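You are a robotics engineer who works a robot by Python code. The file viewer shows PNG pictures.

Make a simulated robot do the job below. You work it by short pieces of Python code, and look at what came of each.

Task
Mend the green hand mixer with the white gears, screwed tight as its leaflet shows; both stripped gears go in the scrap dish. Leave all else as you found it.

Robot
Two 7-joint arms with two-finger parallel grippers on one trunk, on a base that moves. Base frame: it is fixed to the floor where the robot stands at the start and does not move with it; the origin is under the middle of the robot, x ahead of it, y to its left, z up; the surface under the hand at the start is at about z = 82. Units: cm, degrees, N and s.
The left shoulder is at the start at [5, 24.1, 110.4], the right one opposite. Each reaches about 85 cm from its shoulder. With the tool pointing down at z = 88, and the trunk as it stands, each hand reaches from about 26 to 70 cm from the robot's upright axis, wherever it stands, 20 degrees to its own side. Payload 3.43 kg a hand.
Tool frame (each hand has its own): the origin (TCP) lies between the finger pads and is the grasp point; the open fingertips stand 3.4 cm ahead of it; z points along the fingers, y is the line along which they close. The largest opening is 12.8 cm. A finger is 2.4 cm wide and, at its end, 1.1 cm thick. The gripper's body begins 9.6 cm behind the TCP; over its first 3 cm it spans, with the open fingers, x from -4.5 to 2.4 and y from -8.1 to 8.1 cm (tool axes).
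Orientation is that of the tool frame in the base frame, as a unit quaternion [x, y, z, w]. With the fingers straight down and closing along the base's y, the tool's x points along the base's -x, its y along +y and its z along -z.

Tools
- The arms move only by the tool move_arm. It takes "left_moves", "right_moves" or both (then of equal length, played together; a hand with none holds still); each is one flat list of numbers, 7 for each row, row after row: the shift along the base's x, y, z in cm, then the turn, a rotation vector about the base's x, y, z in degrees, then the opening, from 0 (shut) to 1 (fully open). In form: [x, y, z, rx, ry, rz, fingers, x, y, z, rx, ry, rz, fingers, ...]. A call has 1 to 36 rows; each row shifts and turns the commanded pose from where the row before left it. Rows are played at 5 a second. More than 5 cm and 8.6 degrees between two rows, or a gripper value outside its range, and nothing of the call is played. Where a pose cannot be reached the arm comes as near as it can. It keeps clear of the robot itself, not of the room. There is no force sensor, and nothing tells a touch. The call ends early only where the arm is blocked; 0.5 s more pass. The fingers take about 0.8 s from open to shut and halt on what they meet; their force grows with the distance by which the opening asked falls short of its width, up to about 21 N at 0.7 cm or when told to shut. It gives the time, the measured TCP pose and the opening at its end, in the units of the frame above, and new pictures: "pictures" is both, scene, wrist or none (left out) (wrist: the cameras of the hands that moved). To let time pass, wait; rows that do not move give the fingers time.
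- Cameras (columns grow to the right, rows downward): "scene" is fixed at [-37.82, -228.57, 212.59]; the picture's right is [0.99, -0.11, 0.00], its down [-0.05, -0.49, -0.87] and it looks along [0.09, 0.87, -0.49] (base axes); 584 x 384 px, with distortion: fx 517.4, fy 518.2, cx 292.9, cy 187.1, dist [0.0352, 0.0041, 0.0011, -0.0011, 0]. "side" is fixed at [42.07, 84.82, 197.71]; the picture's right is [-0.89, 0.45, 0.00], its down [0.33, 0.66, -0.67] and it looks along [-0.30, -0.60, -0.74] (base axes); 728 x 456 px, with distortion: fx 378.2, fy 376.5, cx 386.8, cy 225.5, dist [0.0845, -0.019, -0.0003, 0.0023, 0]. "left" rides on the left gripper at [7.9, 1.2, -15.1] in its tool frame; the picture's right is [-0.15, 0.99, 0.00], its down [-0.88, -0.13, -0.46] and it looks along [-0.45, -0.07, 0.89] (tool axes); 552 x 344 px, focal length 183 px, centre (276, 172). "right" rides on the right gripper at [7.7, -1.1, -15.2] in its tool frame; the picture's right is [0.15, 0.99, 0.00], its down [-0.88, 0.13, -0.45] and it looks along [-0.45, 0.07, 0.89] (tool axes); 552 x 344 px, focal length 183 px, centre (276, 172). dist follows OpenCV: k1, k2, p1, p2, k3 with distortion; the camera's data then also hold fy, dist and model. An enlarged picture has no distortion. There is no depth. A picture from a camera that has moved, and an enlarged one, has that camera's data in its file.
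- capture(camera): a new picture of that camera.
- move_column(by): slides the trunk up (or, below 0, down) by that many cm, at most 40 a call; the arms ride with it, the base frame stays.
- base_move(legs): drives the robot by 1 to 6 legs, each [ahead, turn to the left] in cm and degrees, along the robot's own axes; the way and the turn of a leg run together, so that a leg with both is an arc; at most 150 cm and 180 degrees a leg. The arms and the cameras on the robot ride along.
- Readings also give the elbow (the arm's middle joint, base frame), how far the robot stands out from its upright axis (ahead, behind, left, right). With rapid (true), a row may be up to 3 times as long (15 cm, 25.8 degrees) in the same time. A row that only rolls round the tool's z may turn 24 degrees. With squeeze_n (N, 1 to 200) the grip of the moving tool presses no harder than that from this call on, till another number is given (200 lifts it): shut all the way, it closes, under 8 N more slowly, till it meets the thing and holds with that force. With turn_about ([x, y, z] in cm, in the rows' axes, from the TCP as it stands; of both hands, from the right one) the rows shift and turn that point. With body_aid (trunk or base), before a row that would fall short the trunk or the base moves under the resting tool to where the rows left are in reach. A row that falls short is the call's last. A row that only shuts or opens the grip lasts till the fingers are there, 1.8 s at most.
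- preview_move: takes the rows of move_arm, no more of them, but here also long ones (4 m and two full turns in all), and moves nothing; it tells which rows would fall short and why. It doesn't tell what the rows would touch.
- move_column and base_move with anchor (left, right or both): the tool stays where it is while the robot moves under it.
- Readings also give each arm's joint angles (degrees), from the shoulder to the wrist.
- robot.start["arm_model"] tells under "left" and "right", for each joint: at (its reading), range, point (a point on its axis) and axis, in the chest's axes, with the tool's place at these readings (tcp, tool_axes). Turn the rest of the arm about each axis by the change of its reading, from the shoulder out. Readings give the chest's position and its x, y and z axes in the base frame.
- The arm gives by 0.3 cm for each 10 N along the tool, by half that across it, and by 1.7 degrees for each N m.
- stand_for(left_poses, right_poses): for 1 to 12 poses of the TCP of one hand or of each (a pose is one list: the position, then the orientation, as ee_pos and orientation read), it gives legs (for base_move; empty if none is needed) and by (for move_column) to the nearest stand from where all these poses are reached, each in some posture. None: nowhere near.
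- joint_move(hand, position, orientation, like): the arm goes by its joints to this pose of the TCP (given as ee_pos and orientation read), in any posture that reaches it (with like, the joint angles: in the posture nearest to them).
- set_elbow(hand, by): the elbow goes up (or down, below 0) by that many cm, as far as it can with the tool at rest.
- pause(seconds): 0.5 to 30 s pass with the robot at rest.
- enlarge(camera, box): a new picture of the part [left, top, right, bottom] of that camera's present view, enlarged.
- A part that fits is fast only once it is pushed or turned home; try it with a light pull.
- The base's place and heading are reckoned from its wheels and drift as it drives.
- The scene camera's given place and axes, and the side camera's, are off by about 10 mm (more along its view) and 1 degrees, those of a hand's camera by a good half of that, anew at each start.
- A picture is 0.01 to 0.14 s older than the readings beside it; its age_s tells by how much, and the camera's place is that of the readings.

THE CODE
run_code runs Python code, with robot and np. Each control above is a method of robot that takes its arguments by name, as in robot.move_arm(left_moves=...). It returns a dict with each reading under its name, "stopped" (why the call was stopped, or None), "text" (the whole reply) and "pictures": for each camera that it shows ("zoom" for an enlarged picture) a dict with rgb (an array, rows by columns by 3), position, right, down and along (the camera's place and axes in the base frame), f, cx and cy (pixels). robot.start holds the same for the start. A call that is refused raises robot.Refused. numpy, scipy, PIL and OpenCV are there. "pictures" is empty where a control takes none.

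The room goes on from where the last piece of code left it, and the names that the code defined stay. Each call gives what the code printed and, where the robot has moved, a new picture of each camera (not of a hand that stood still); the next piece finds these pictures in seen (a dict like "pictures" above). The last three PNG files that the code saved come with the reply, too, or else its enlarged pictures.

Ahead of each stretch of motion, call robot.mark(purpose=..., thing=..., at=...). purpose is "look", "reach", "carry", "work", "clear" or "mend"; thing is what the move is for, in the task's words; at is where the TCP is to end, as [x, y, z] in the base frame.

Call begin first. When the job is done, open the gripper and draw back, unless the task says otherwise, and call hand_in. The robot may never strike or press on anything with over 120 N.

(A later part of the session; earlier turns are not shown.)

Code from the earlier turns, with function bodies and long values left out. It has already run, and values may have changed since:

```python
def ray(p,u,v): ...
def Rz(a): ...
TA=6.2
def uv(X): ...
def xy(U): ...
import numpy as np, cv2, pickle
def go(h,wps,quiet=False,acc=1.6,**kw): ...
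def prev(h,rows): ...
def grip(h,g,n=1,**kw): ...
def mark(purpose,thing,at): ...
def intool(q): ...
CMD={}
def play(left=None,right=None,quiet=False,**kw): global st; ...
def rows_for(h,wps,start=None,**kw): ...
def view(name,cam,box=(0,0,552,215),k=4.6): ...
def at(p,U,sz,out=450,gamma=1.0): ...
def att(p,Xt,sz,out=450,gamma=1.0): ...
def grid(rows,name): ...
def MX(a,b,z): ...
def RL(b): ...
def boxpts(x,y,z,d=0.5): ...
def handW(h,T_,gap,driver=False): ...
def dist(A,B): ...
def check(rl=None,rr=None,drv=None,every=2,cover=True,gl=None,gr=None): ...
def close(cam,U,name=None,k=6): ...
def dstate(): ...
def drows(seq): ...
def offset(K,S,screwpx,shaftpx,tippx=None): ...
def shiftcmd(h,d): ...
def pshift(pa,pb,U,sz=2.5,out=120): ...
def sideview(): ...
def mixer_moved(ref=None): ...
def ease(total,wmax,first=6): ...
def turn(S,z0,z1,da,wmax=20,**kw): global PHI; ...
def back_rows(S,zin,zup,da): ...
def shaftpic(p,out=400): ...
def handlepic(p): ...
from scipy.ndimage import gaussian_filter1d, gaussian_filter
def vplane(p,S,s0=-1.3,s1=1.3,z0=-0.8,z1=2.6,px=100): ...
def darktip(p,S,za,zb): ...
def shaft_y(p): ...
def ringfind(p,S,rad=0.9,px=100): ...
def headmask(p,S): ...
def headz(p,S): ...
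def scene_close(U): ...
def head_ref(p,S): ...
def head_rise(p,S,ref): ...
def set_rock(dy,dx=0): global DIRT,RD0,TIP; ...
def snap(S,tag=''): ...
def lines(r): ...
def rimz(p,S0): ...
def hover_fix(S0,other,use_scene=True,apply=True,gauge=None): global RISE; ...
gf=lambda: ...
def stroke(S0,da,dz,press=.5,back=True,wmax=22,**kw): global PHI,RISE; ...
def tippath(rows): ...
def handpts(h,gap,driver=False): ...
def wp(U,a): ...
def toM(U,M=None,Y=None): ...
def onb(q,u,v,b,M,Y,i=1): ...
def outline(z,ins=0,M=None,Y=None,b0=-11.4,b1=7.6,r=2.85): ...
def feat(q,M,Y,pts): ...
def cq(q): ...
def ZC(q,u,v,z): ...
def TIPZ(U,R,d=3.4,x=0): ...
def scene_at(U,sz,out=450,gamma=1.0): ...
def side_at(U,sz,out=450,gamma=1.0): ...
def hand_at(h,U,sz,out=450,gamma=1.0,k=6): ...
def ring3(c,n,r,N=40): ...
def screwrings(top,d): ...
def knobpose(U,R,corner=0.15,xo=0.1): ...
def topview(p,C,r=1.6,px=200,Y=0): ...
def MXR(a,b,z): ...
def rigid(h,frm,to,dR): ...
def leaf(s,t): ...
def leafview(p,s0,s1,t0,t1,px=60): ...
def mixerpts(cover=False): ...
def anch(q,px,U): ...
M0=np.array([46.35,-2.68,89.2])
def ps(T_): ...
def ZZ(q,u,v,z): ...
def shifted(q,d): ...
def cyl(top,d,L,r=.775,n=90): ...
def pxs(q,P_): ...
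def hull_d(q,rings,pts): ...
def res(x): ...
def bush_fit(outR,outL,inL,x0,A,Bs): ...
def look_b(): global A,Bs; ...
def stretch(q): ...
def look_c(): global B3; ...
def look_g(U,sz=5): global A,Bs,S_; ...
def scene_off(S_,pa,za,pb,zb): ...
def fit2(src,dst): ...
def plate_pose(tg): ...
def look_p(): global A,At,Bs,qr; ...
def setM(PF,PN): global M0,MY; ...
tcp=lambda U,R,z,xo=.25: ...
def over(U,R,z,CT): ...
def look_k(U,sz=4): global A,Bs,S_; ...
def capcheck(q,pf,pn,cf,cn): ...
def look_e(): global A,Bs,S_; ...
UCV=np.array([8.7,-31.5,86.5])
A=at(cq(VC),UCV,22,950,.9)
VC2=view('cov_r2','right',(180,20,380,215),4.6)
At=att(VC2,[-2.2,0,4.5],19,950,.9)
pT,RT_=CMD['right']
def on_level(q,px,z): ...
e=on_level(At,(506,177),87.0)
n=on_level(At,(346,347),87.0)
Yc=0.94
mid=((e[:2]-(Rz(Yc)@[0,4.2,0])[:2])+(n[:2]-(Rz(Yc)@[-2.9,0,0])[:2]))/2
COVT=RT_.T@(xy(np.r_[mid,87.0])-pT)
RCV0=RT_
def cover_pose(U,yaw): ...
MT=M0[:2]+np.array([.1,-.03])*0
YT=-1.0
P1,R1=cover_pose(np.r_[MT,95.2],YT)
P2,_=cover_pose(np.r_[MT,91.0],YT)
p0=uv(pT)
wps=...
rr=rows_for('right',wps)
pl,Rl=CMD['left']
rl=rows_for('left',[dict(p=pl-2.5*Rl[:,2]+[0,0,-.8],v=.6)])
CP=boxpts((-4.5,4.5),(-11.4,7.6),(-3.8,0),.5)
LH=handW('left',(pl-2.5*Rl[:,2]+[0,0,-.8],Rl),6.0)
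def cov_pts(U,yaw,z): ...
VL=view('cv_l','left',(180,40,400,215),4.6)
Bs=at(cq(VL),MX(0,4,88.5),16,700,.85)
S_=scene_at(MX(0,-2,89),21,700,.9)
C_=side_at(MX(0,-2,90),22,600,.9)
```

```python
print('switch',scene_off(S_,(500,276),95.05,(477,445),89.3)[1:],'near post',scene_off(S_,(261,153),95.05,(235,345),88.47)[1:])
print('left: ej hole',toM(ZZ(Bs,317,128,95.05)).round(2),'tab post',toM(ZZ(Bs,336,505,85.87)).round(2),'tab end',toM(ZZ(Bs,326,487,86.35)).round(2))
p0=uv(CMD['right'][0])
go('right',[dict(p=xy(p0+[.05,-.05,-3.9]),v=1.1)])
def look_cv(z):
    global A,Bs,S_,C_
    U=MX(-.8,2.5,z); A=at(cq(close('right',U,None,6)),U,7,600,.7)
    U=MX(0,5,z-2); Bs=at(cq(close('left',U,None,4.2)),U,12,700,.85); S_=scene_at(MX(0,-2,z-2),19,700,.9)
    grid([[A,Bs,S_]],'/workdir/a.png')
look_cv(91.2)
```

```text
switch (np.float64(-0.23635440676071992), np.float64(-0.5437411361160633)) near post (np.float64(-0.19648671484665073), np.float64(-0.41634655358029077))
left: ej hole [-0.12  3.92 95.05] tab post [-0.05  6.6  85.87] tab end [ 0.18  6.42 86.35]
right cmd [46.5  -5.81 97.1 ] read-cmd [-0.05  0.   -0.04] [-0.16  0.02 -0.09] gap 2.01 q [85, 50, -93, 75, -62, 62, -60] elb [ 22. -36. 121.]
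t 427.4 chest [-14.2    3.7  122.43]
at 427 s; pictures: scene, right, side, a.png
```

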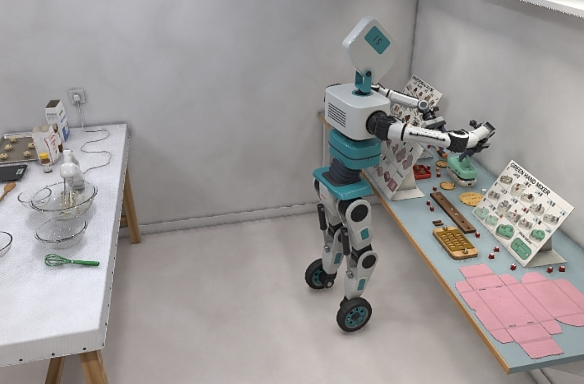

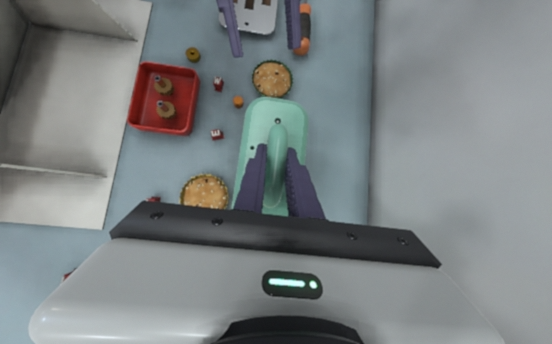

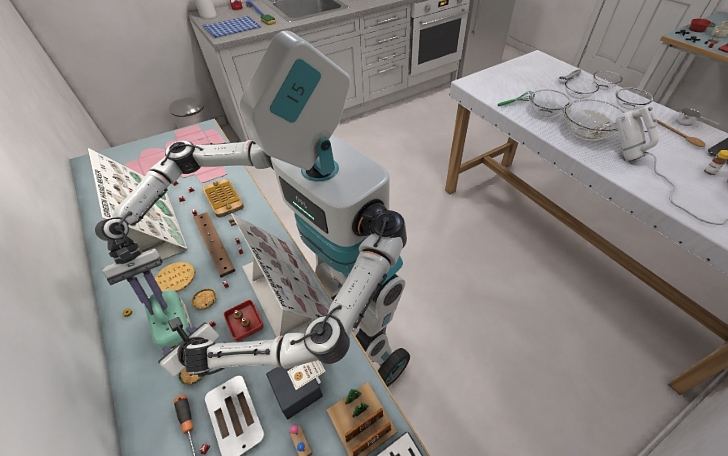

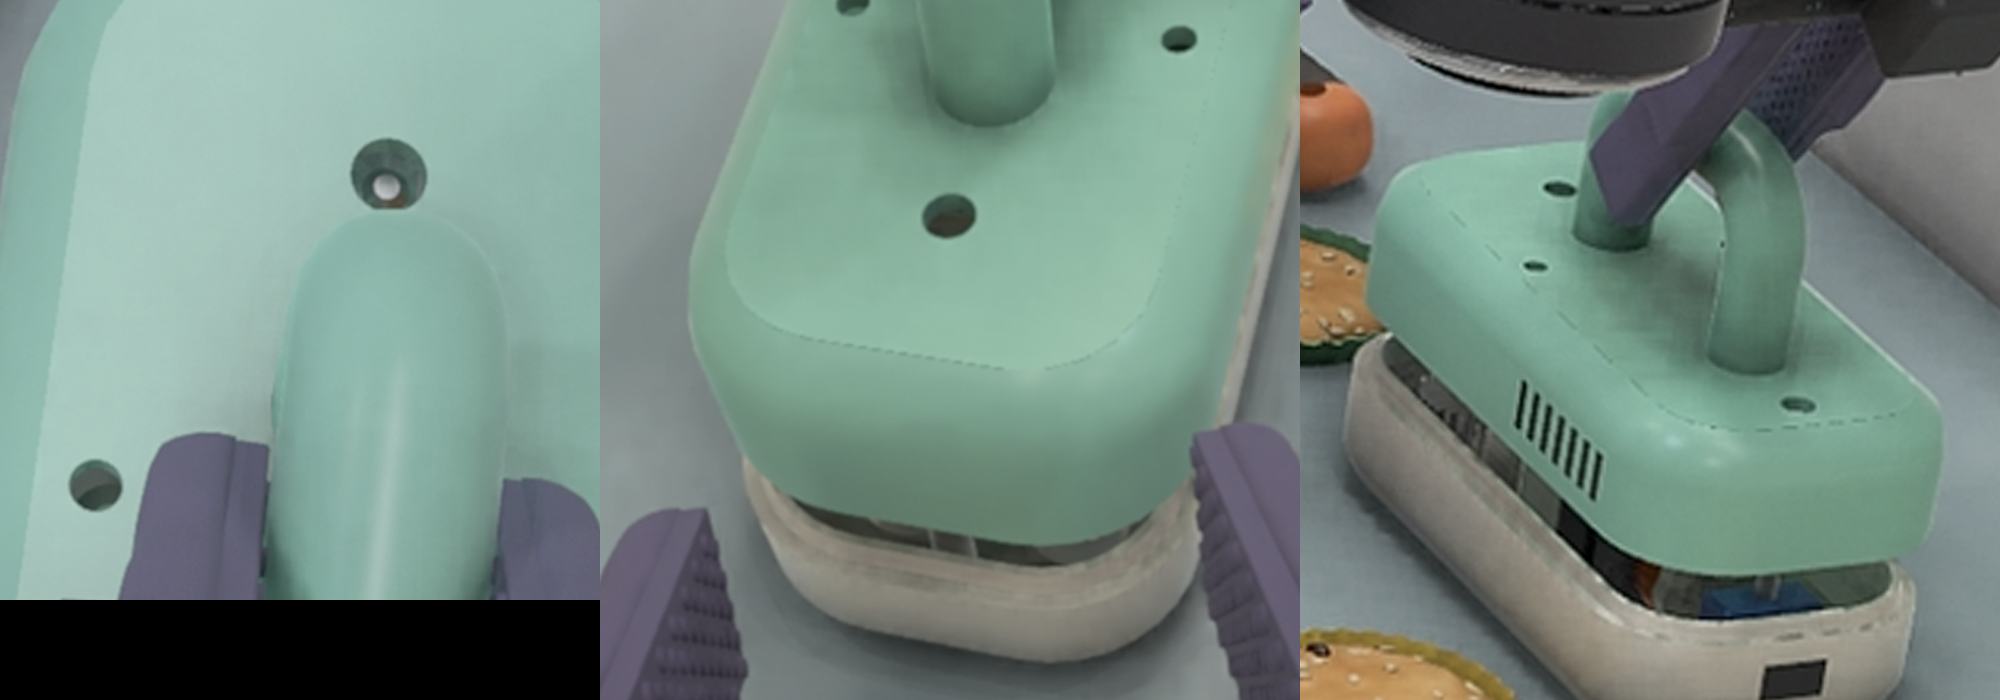

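```python
zt=uv(CMD['right'][0]+CMD['right'][1]@COVT)[2]; print(zt)
h=ZZ(A,389,174,zt); r=ZZ(A,386,187,90.19); print('hole',toM(h).round(2),'rod',toM(r).round(2),'d',(r-h).round(2),'near screw hole',toM(ZZ(A,96,486,zt)).round(2))
S2=scene_at(MX(0,-9,88.5),9,700,.8); S3=scene_at(MX(-3,3,88),11,700,.8)
Sa=S_.copy()
for nm,pp_,z in (('sw hole',(498,404),zt-.04),('near hole',(235,266),zt-.04),('ej hole',(260,188),zt-.04)): print(nm,toM(ZZ(S_,*pp_,z)).round(2))
print('left',[toM(ZZ(Bs,*p_,zt)).round(2) for p_ in [(349,216),(579,39),(252,3)]])
grid([[S2,S3]],'/workdir/b.png')
```

```text
91.30000000000001
hole [ 0.04  4.15 91.3 ] rod [ 0.08  4.46 90.19] d [ 0.05  0.31 -1.11] near screw hole [-2.82 -0.08 91.3 ]
sw hole [ 0.13 -9.33 91.26]
near hole [-2.93 -0.43 91.26]
ej hole [-0.03  3.9  91.26]
left [array([ 0.06,  3.89, 91.3 ]), array([-2.79, -0.33, 91.3 ]), array([ 2.98, -0.26, 91.3 ])]
at 427 s; pictures: b.png
```

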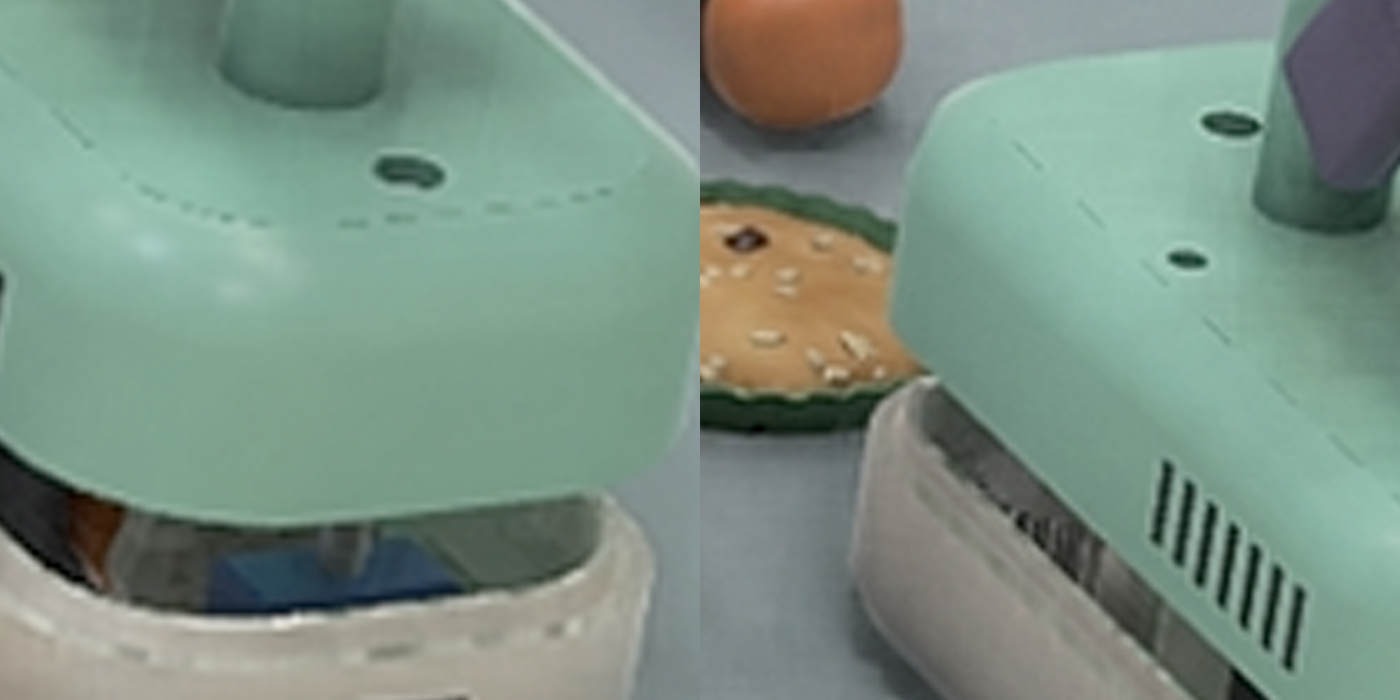

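```python
print('switch',scene_off(S2,(409,172),91.26,(346,540),86.0)[1])
def edge_lat(Uc,z0,z1,sgn,half=1.5):
    """sideways place of an upright outline in the scene camera"""
    p=scene_close(Uc); im,ss,zs,n=vplane(p,np.r_[Uc[:2],0.],-half,half,z0,z1,100); g=gaussian_filter1d(im.astype(float).mean(0),4,axis=0,order=1); e=np.linalg.norm(g,axis=1)
    return n,ss[e[20:-20].argmax()+20],{'rgb':im}
cL=MX(-2,5.1,0)+np.array([-.85,.53,0])*2.5; cR=MX(2,-8.9,0)+np.array([.85,-.53,0])*2.5
ims=[]
for nm,c in (('left',cL),('right',cR)):
    n,a,i1=edge_lat(np.r_[c[:2],88.5],87.9,89.4,1); n,b,i2=edge_lat(np.r_[c[:2],84],83.6,84.7,1); print(nm,n.round(2),'cover',round(a,2),'housing',round(b,2),'diff',round(a-b,2))
    ims.append({'rgb':vplane(scene_close(np.r_[c[:2],87]),np.r_[c[:2],0.],-1.5,1.5,82,91,100)[0]})
grid([ims],'/workdir/b.png')
```

```text
switch -0.07273258722302094
left [ 0.86 -0.51] cover 0.1 housing 0.17 diff -0.07
right [ 0.83 -0.56] cover -0.04 housing 0.03 diff -0.07
at 427 s; pictures: b.png
```

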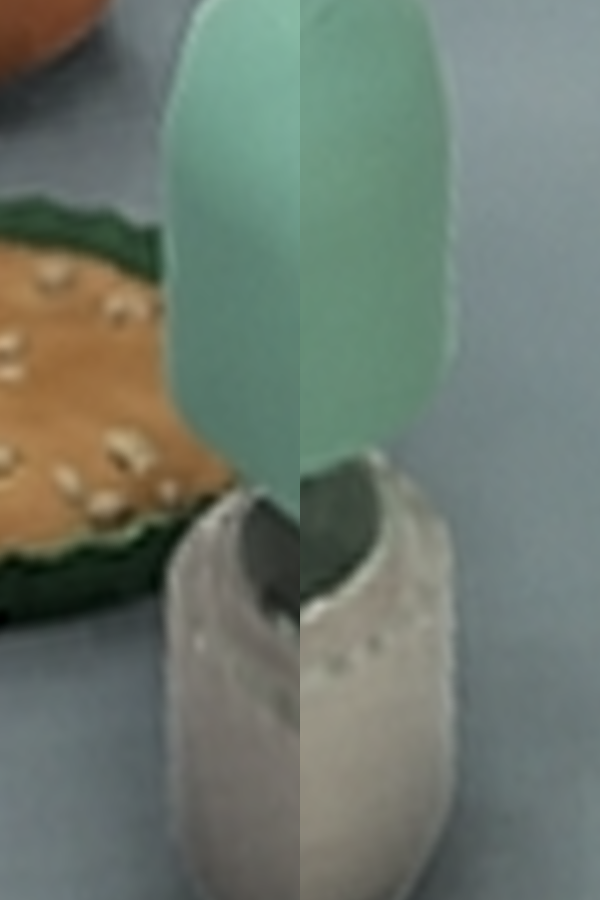

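```python
p0=uv(CMD['right'][0])
go('right',[dict(p=xy(p0+[.09,.15,-.25]),v=.2,b=.1),dict(p=xy(p0+[.09,.15,-.95]),v=.3)])
look_cv(90.4); S2=scene_at(MX(0,-9,89.5),5,600,.8); grid([[S2]],'/workdir/b.png')
```

```text
right cmd [46.59 -5.66 96.15] read-cmd [ 0.24  0.02 -0.12] [-0.15  0.17 -0.05] gap 2.01 q [84, 49, -93, 74, -62, 62, -61] elb [ 22. -35. 120.]
t 428.5 chest [-14.18   3.7  122.43]
at 429 s; pictures: scene, right, side, a.png, b.png
```

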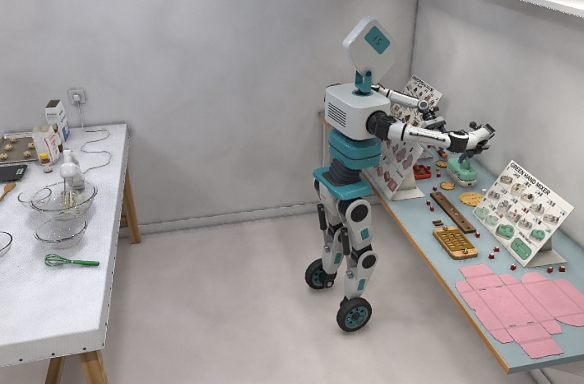

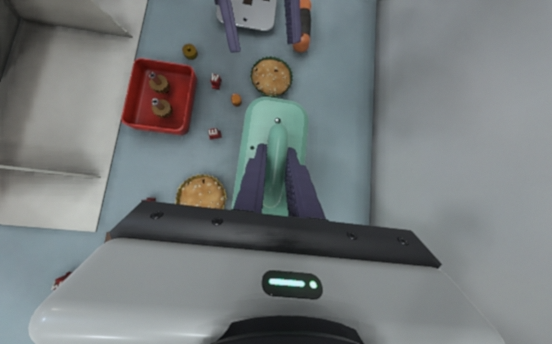

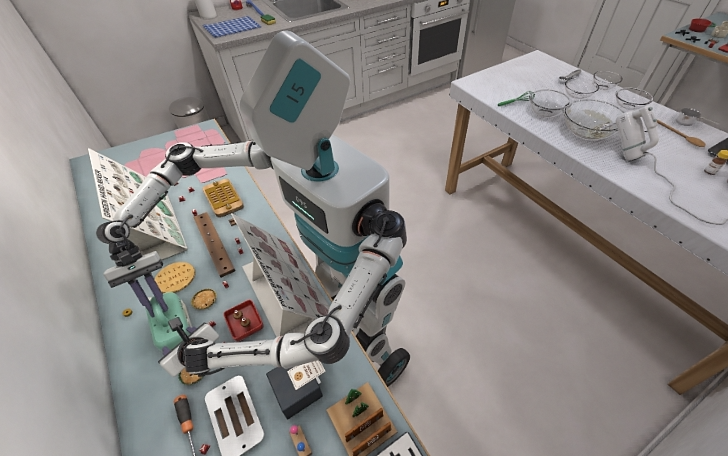

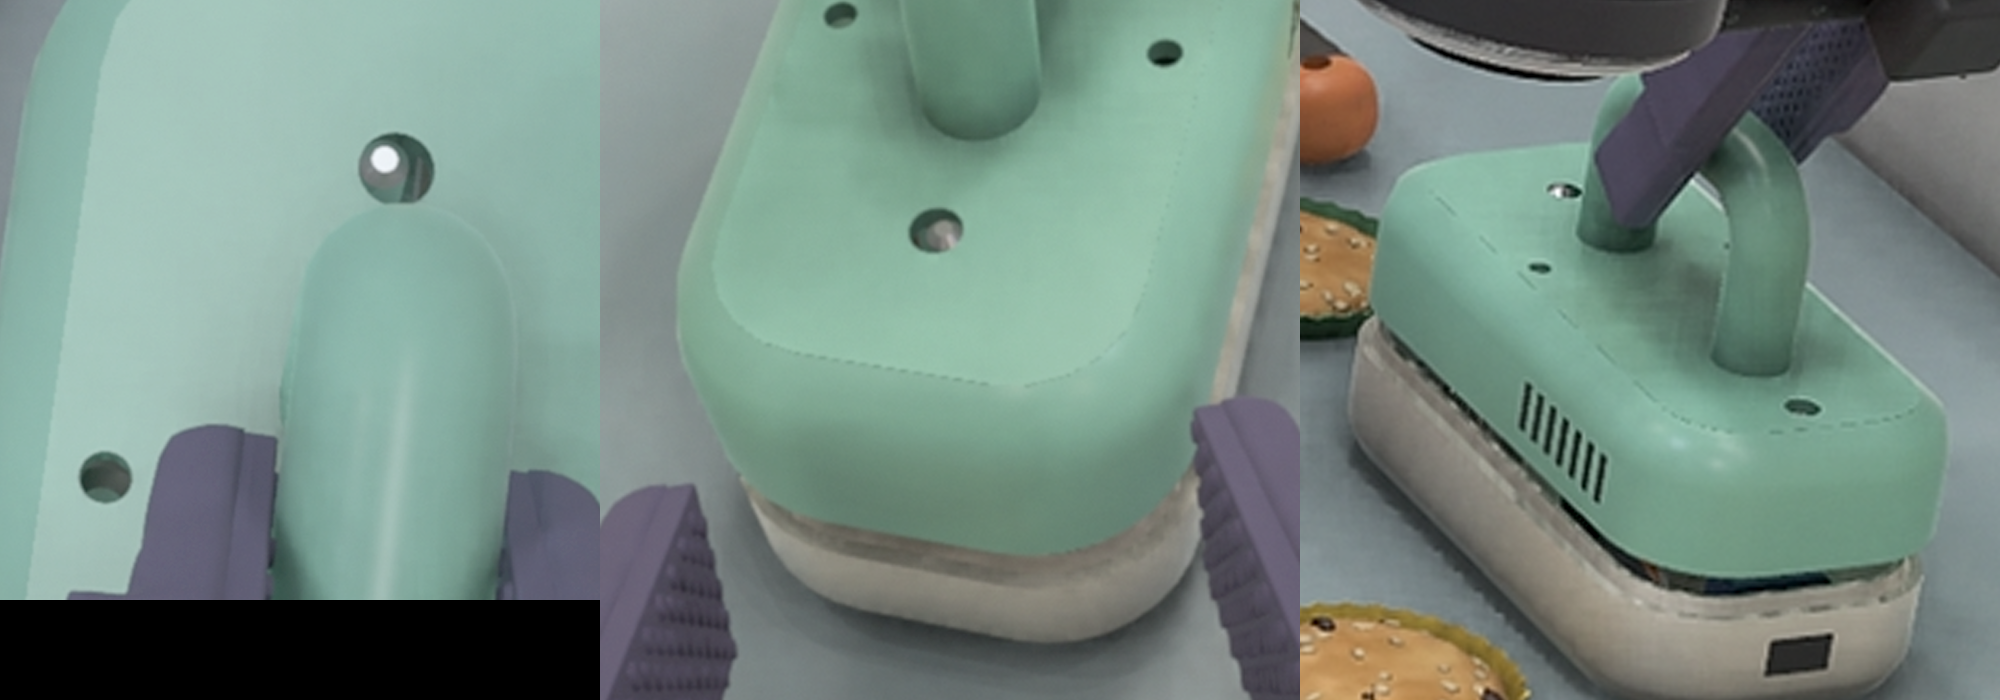

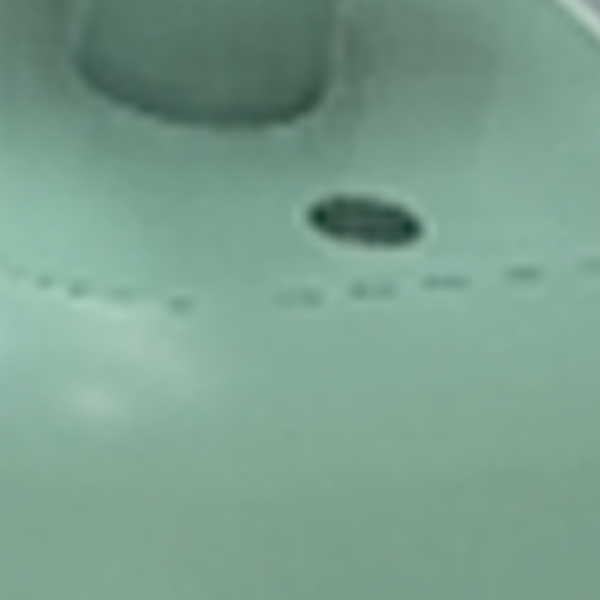

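```python
zt=uv(CMD['right'][0]+CMD['right'][1]@COVT)[2]
h=ZZ(A,396,169,zt); r=ZZ(A,384,159,zt-.02); print(zt,'rod-hole',(r-h).round(2))
def outline_diff(zb):
    out=[]
    for nm,c in (('left',cL),('right',cR)):
        n,a,i1=edge_lat(np.r_[c[:2],zb+1],zb+.4,zb+1.9,1); n,b,i2=edge_lat(np.r_[c[:2],84],83.6,84.6,1); out.append(round(a-b,2))
    return out
print(outline_diff(zt-3.85))
ql=close('left',MX(0,-9,90),None,6); grid([[at(cq(ql),MX(0,-7,90),8,500,.7),side_at(MX(0,-7,90),10,500,.7)]],'/workdir/b.png')
```

```text
90.35000000000001 rod-hole [-0.15  0.11 -0.02]
[np.float64(0.04), np.float64(0.0)]
at 429 s; pictures: b.png
```

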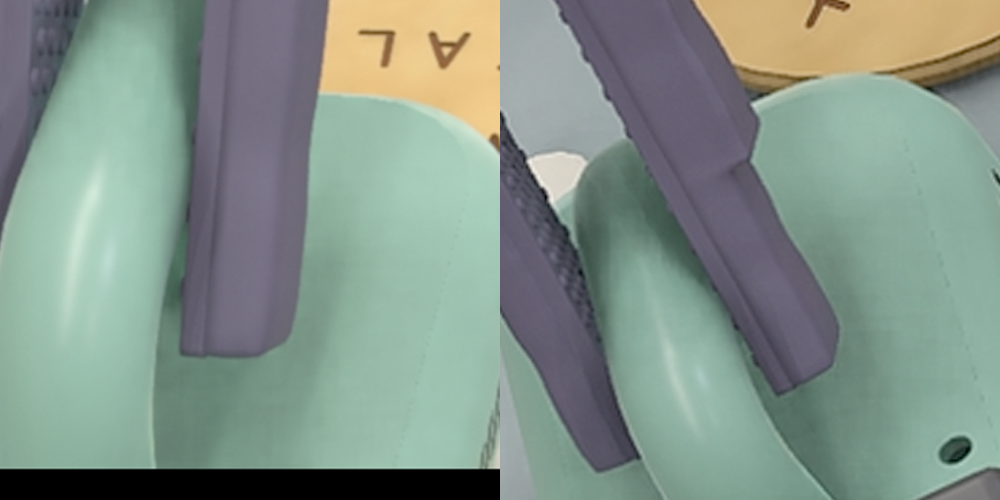

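```python
p0=uv(CMD['right'][0])
go('right',[dict(p=xy(p0+[-.02,.05,-.85]),v=.3)])
look_cv(89.5); S2=scene_at(MX(0,-9,89.5),5,600,.8); grid([[S2]],'/workdir/b.png')
```

```text
right cmd [46.57 -5.61 95.3 ] read-cmd [ 0.13  0.02 -0.2 ] [-0.16  0.02 -0.09] gap 2.01 q [83, 49, -93, 74, -62, 61, -62] elb [ 22. -36. 119.]
t 429.4 chest [-14.18   3.7  122.43]
at 429 s; pictures: scene, right, side, a.png, b.png
```

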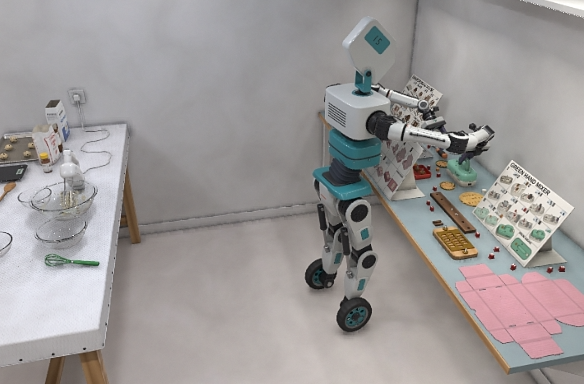

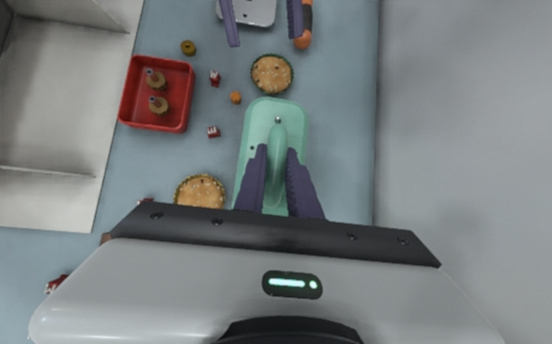

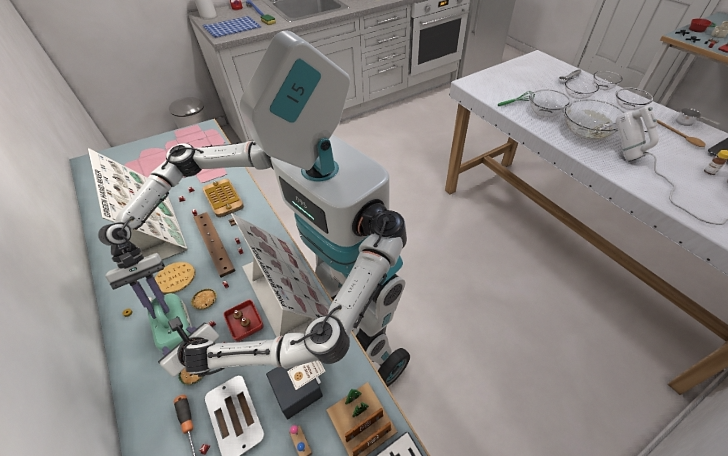

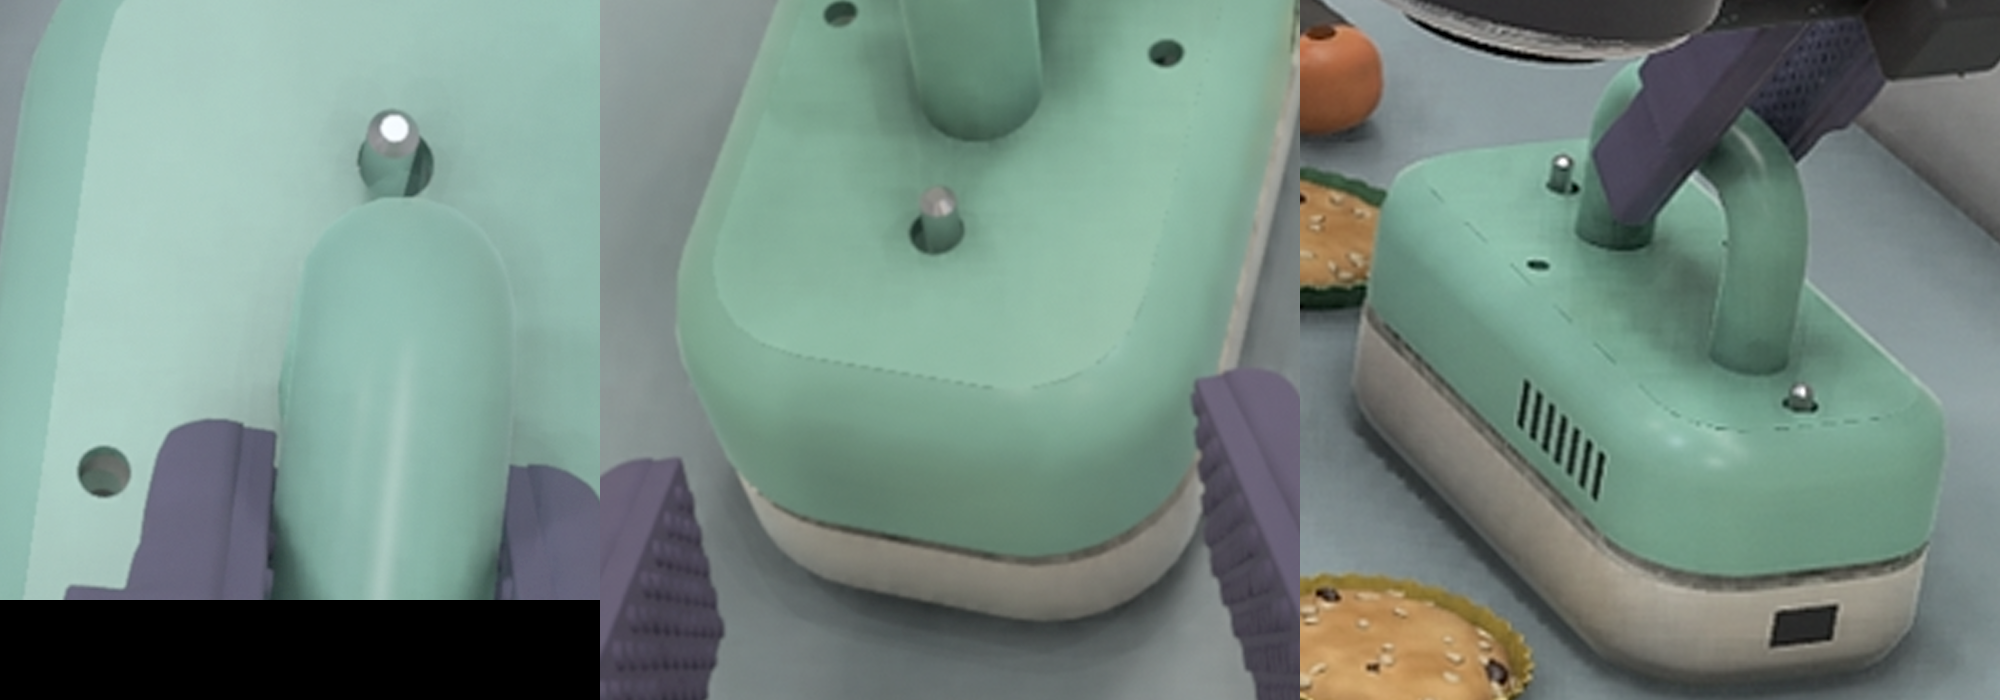

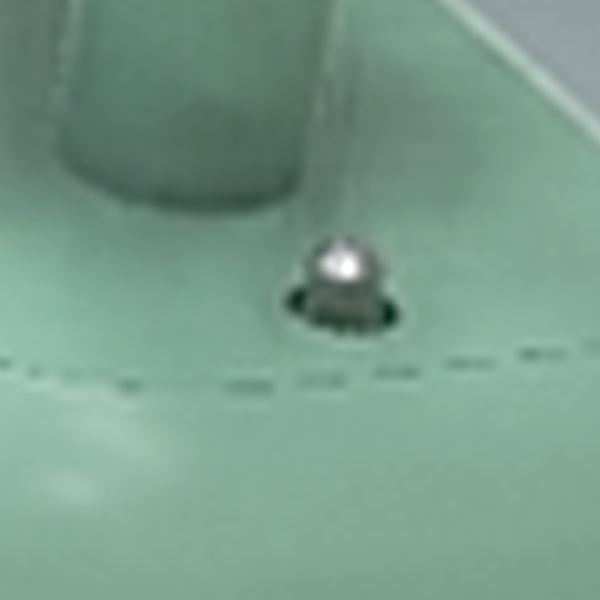

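```python
p0=uv(CMD['right'][0])
go('right',[dict(p=xy(p0+[0,0,-.55]),v=.25)])
look_cv(89.0)
def holes_view():
    qn=close('right',MX(-2.9,0,88.9),None,6); ql=close('left',MX(0,0,88.9),None,6)
    return [at(cq(qn),MX(-2.85,0,88.95),1.6,450,.6),at(cq(ql),MX(-2.8,-.3,88.95),1.8,450,.6),at(cq(ql),MX(2.98,-.3,88.95),1.8,450,.6),side_at(MX(-2.9,0,88.9),3,450,.6)]
grid([holes_view()],'/workdir/b.png')
```

```text
right cmd [46.57 -5.61 94.75] read-cmd [ 0.13 -0.04  0.12] [-0.08 -0.07 -0.12] gap 2.01 q [82, 49, -93, 74, -62, 60, -62] elb [ 22. -36. 119.]
t 430.3 chest [-14.22   3.71 122.44]
at 430 s; pictures: scene, right, side, a.png, b.png
```

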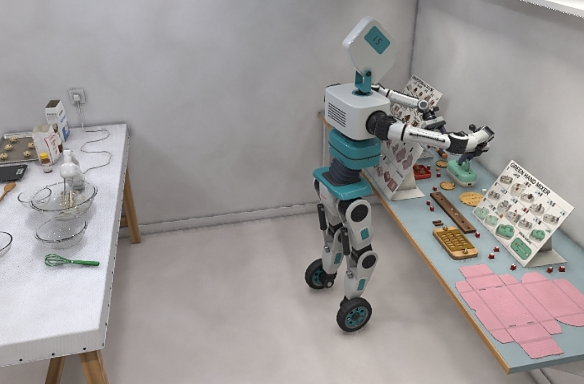

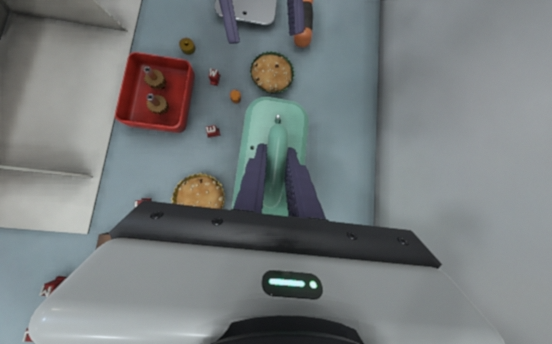

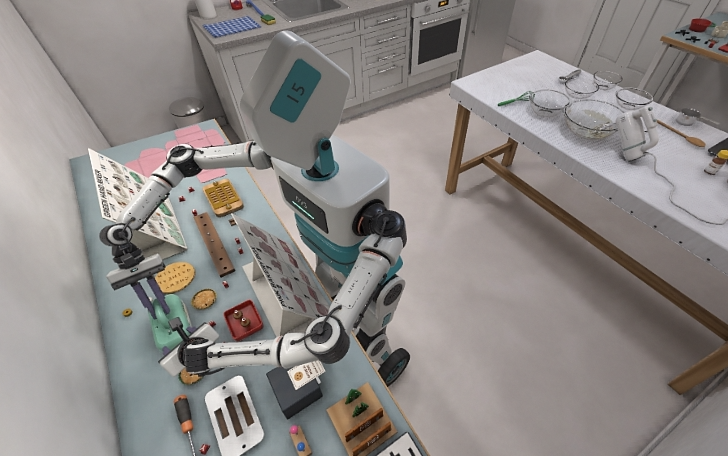

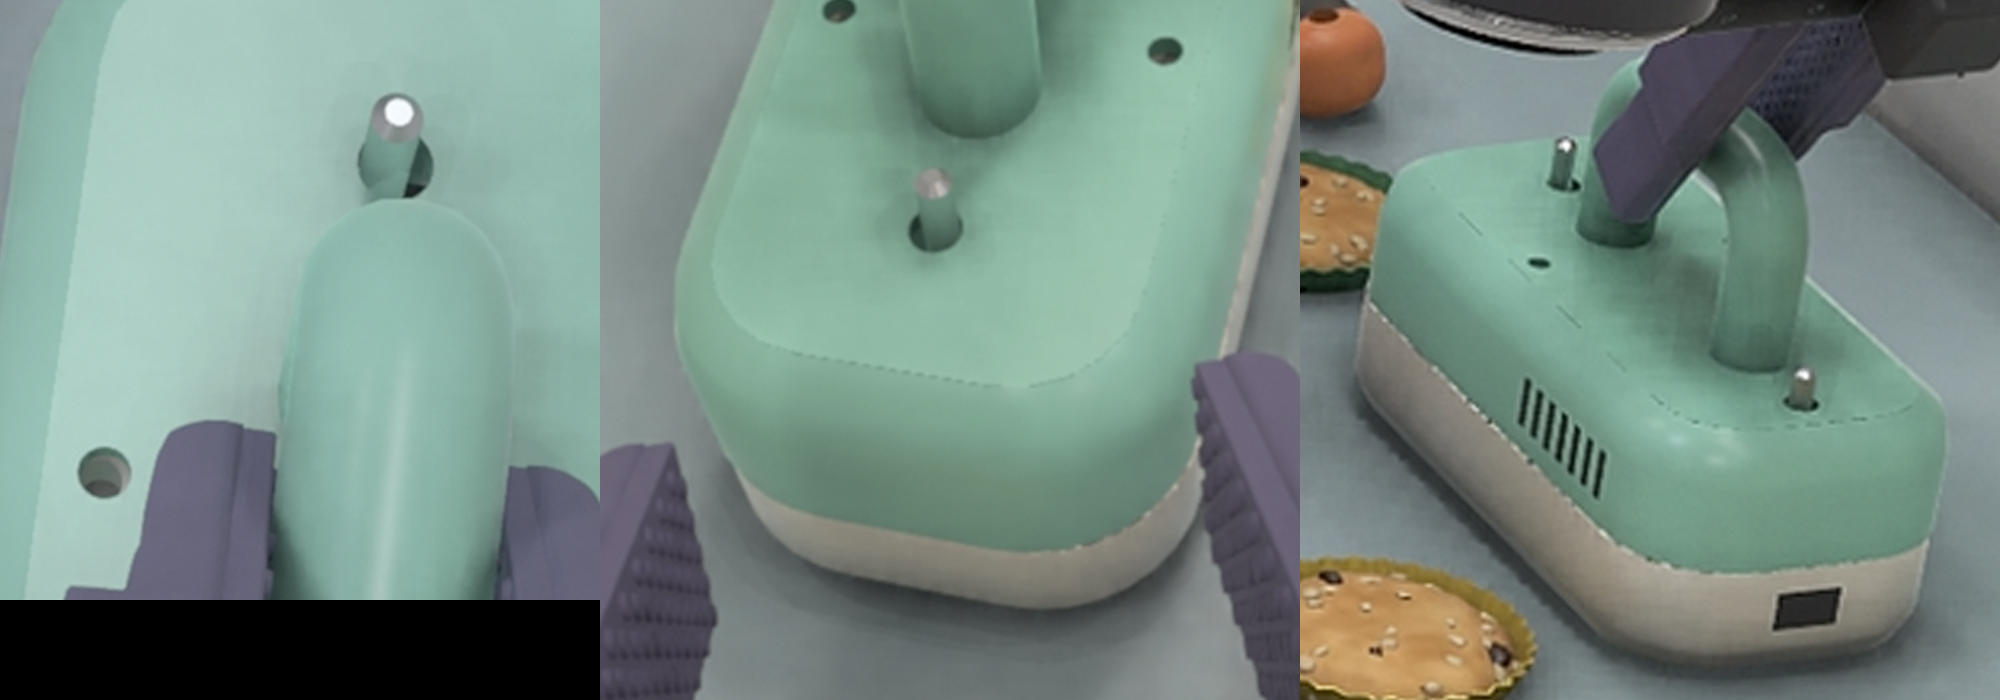

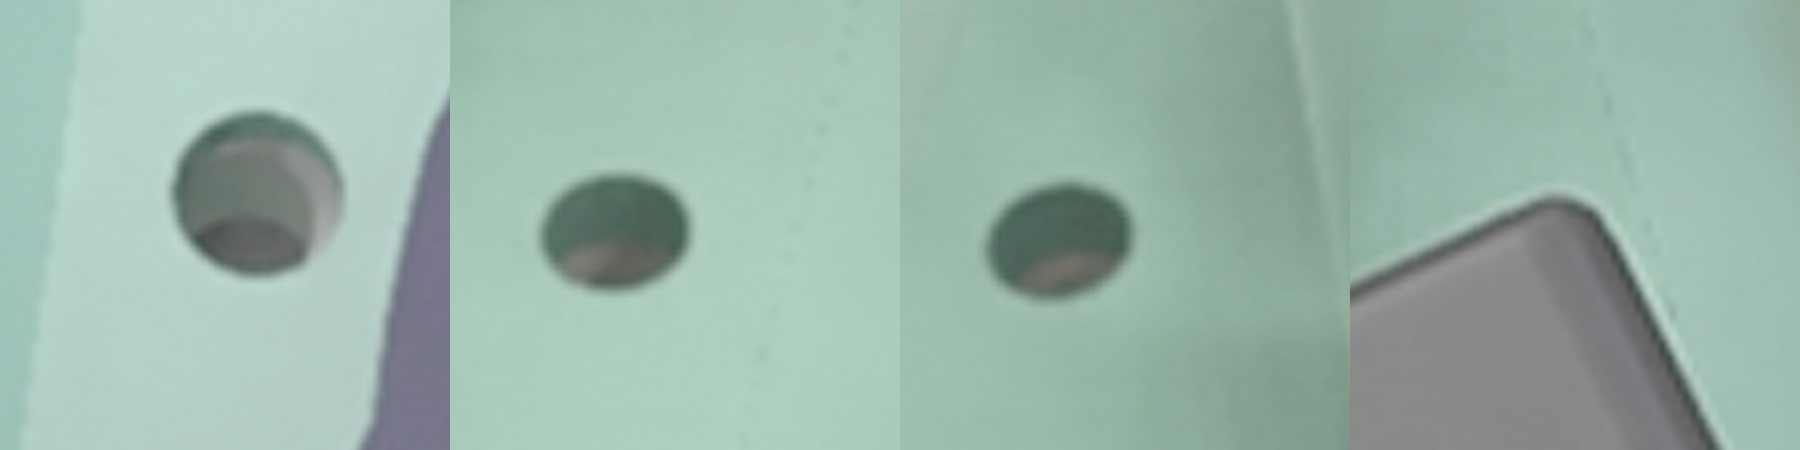

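```python
HV=holes_view()
a=ZZ(HV[0],258,194,88.95)
for dz in (.3,.35,.42): print(dz,(ZZ(HV[0],231,232,88.95-dz)-a).round(3),'lower edge of the cover hole',(ZZ(HV[0],258,134+84,88.95-dz)-a).round(3))
print(outline_diff(85.1))
grid([[stretch(h) for h in HV[:3]]],'/workdir/b.png')
```

```text
0.3 [-0.1  -0.07 -0.3 ] lower edge of the cover hole [-0.01 -0.01 -0.3 ]
0.35 [-0.1  -0.06 -0.35] lower edge of the cover hole [-0.01  0.   -0.35]
0.42 [-0.1  -0.04 -0.42] lower edge of the cover hole [-0.01  0.02 -0.42]
[np.float64(0.0), np.float64(-0.04)]
at 430 s; pictures: b.png
```

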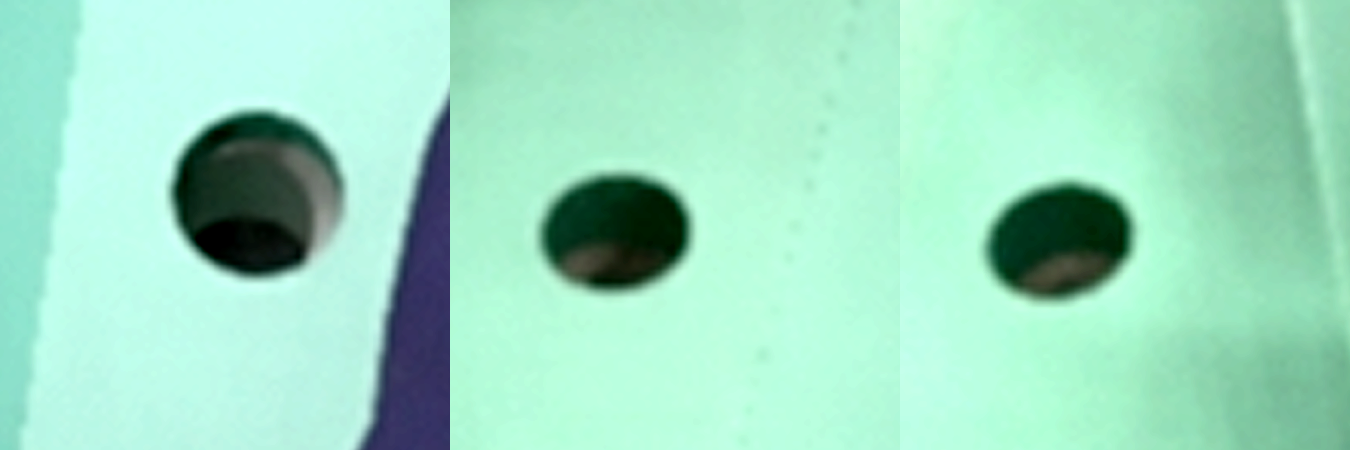

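```python
mark('work','align the cover with the screw posts',xy([46.47,-5.61,95.0]))
play(right=[np.r_[Rz(TA)@np.array(x),0,0,0,0] for x in ([0,0,.25],[-.04,0,.12],[-.06,0,0])])
HV=holes_view(); grid([[stretch(h) for h in HV[:3]]+[scene_at(MX(0,-2,87),19,600,.9)]],'/workdir/b.png'); print(outline_diff(85.1))
```

```text
right cmd [46.47 -5.61 95.12] read-cmd [ 0.16  0.05 -0.07] [-0.16  0.02 -0.09] gap 2.01 q [82, 49, -93, 74, -62, 61, -62] elb [ 22. -36. 120.]
t 431.2 chest [-14.19   3.7  122.43] 
[np.float64(-0.07), np.float64(-0.14)]
at 431 s; pictures: scene, side, b.png
```

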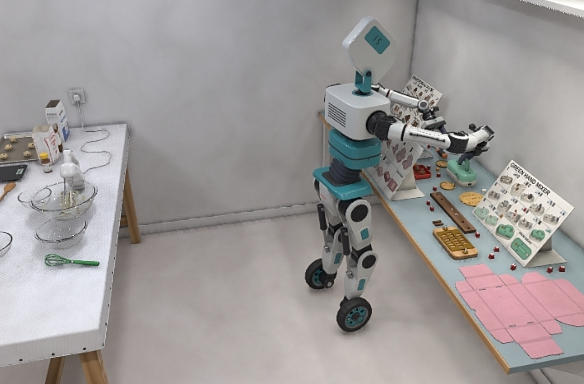

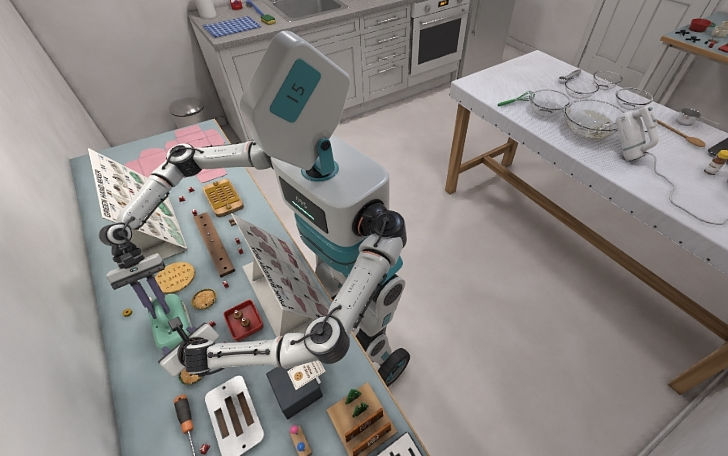

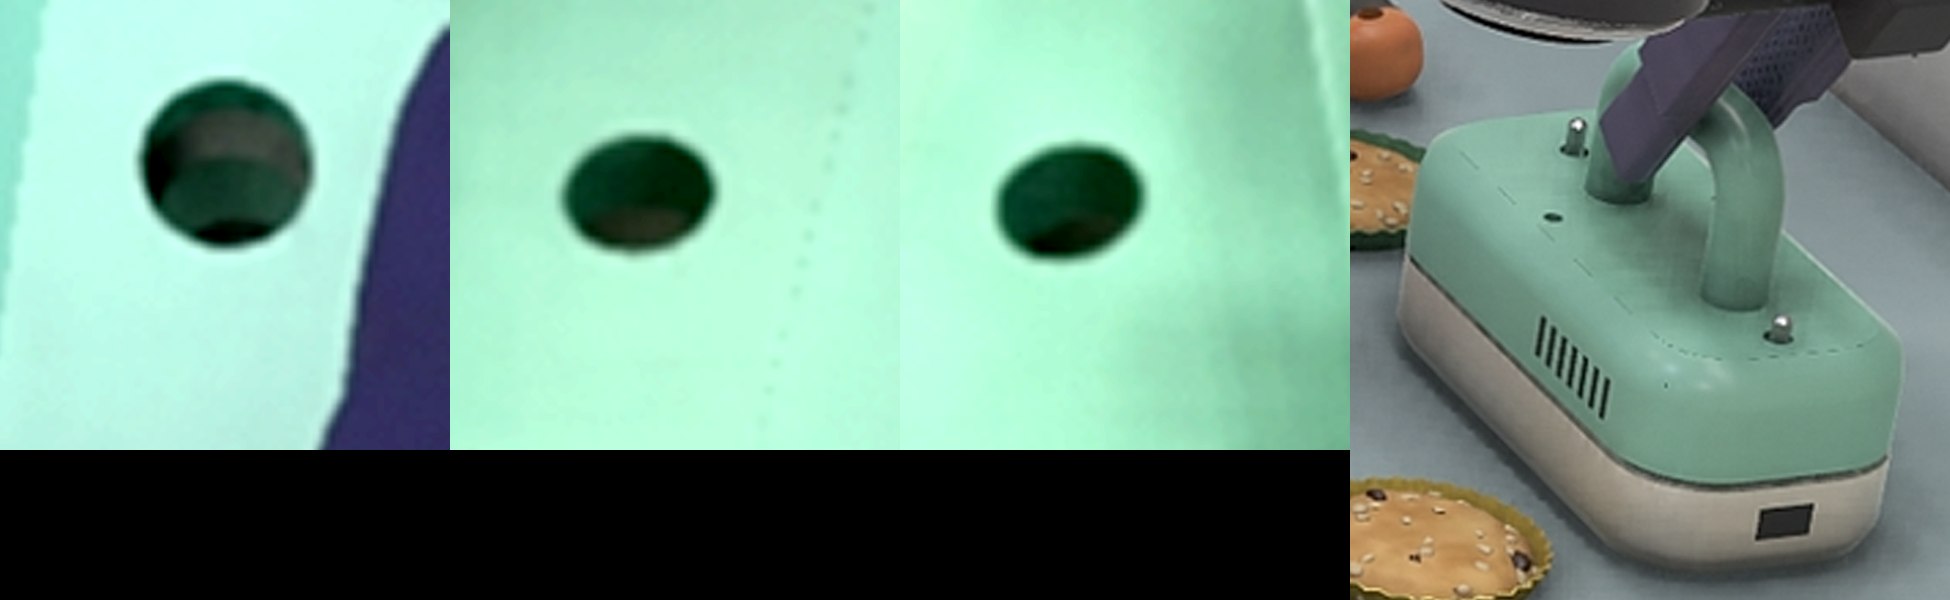

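```python
play(right=[np.r_[Rz(TA)@np.array(x),0,0,0,0] for x in ([0,-.01,-.17],[0,0,-.15])])
HV=holes_view(); grid([[stretch(h) for h in HV[:3]]+[scene_at(MX(0,-2,87),19,600,.9)]],'/workdir/b.png'); print(outline_diff(85.1))
```

```text
right cmd [46.47 -5.62 94.8 ] read-cmd [ 0.11 -0.01 -0.04] [-0.07  0.09 -0.07] gap 2.01 q [82, 49, -93, 74, -62, 60, -62] elb [ 22. -36. 119.]
t 431.8 chest [-14.19   3.7  122.43] 
[np.float64(-0.08), np.float64(-0.14)]
at 432 s; pictures: scene, side, b.png
```

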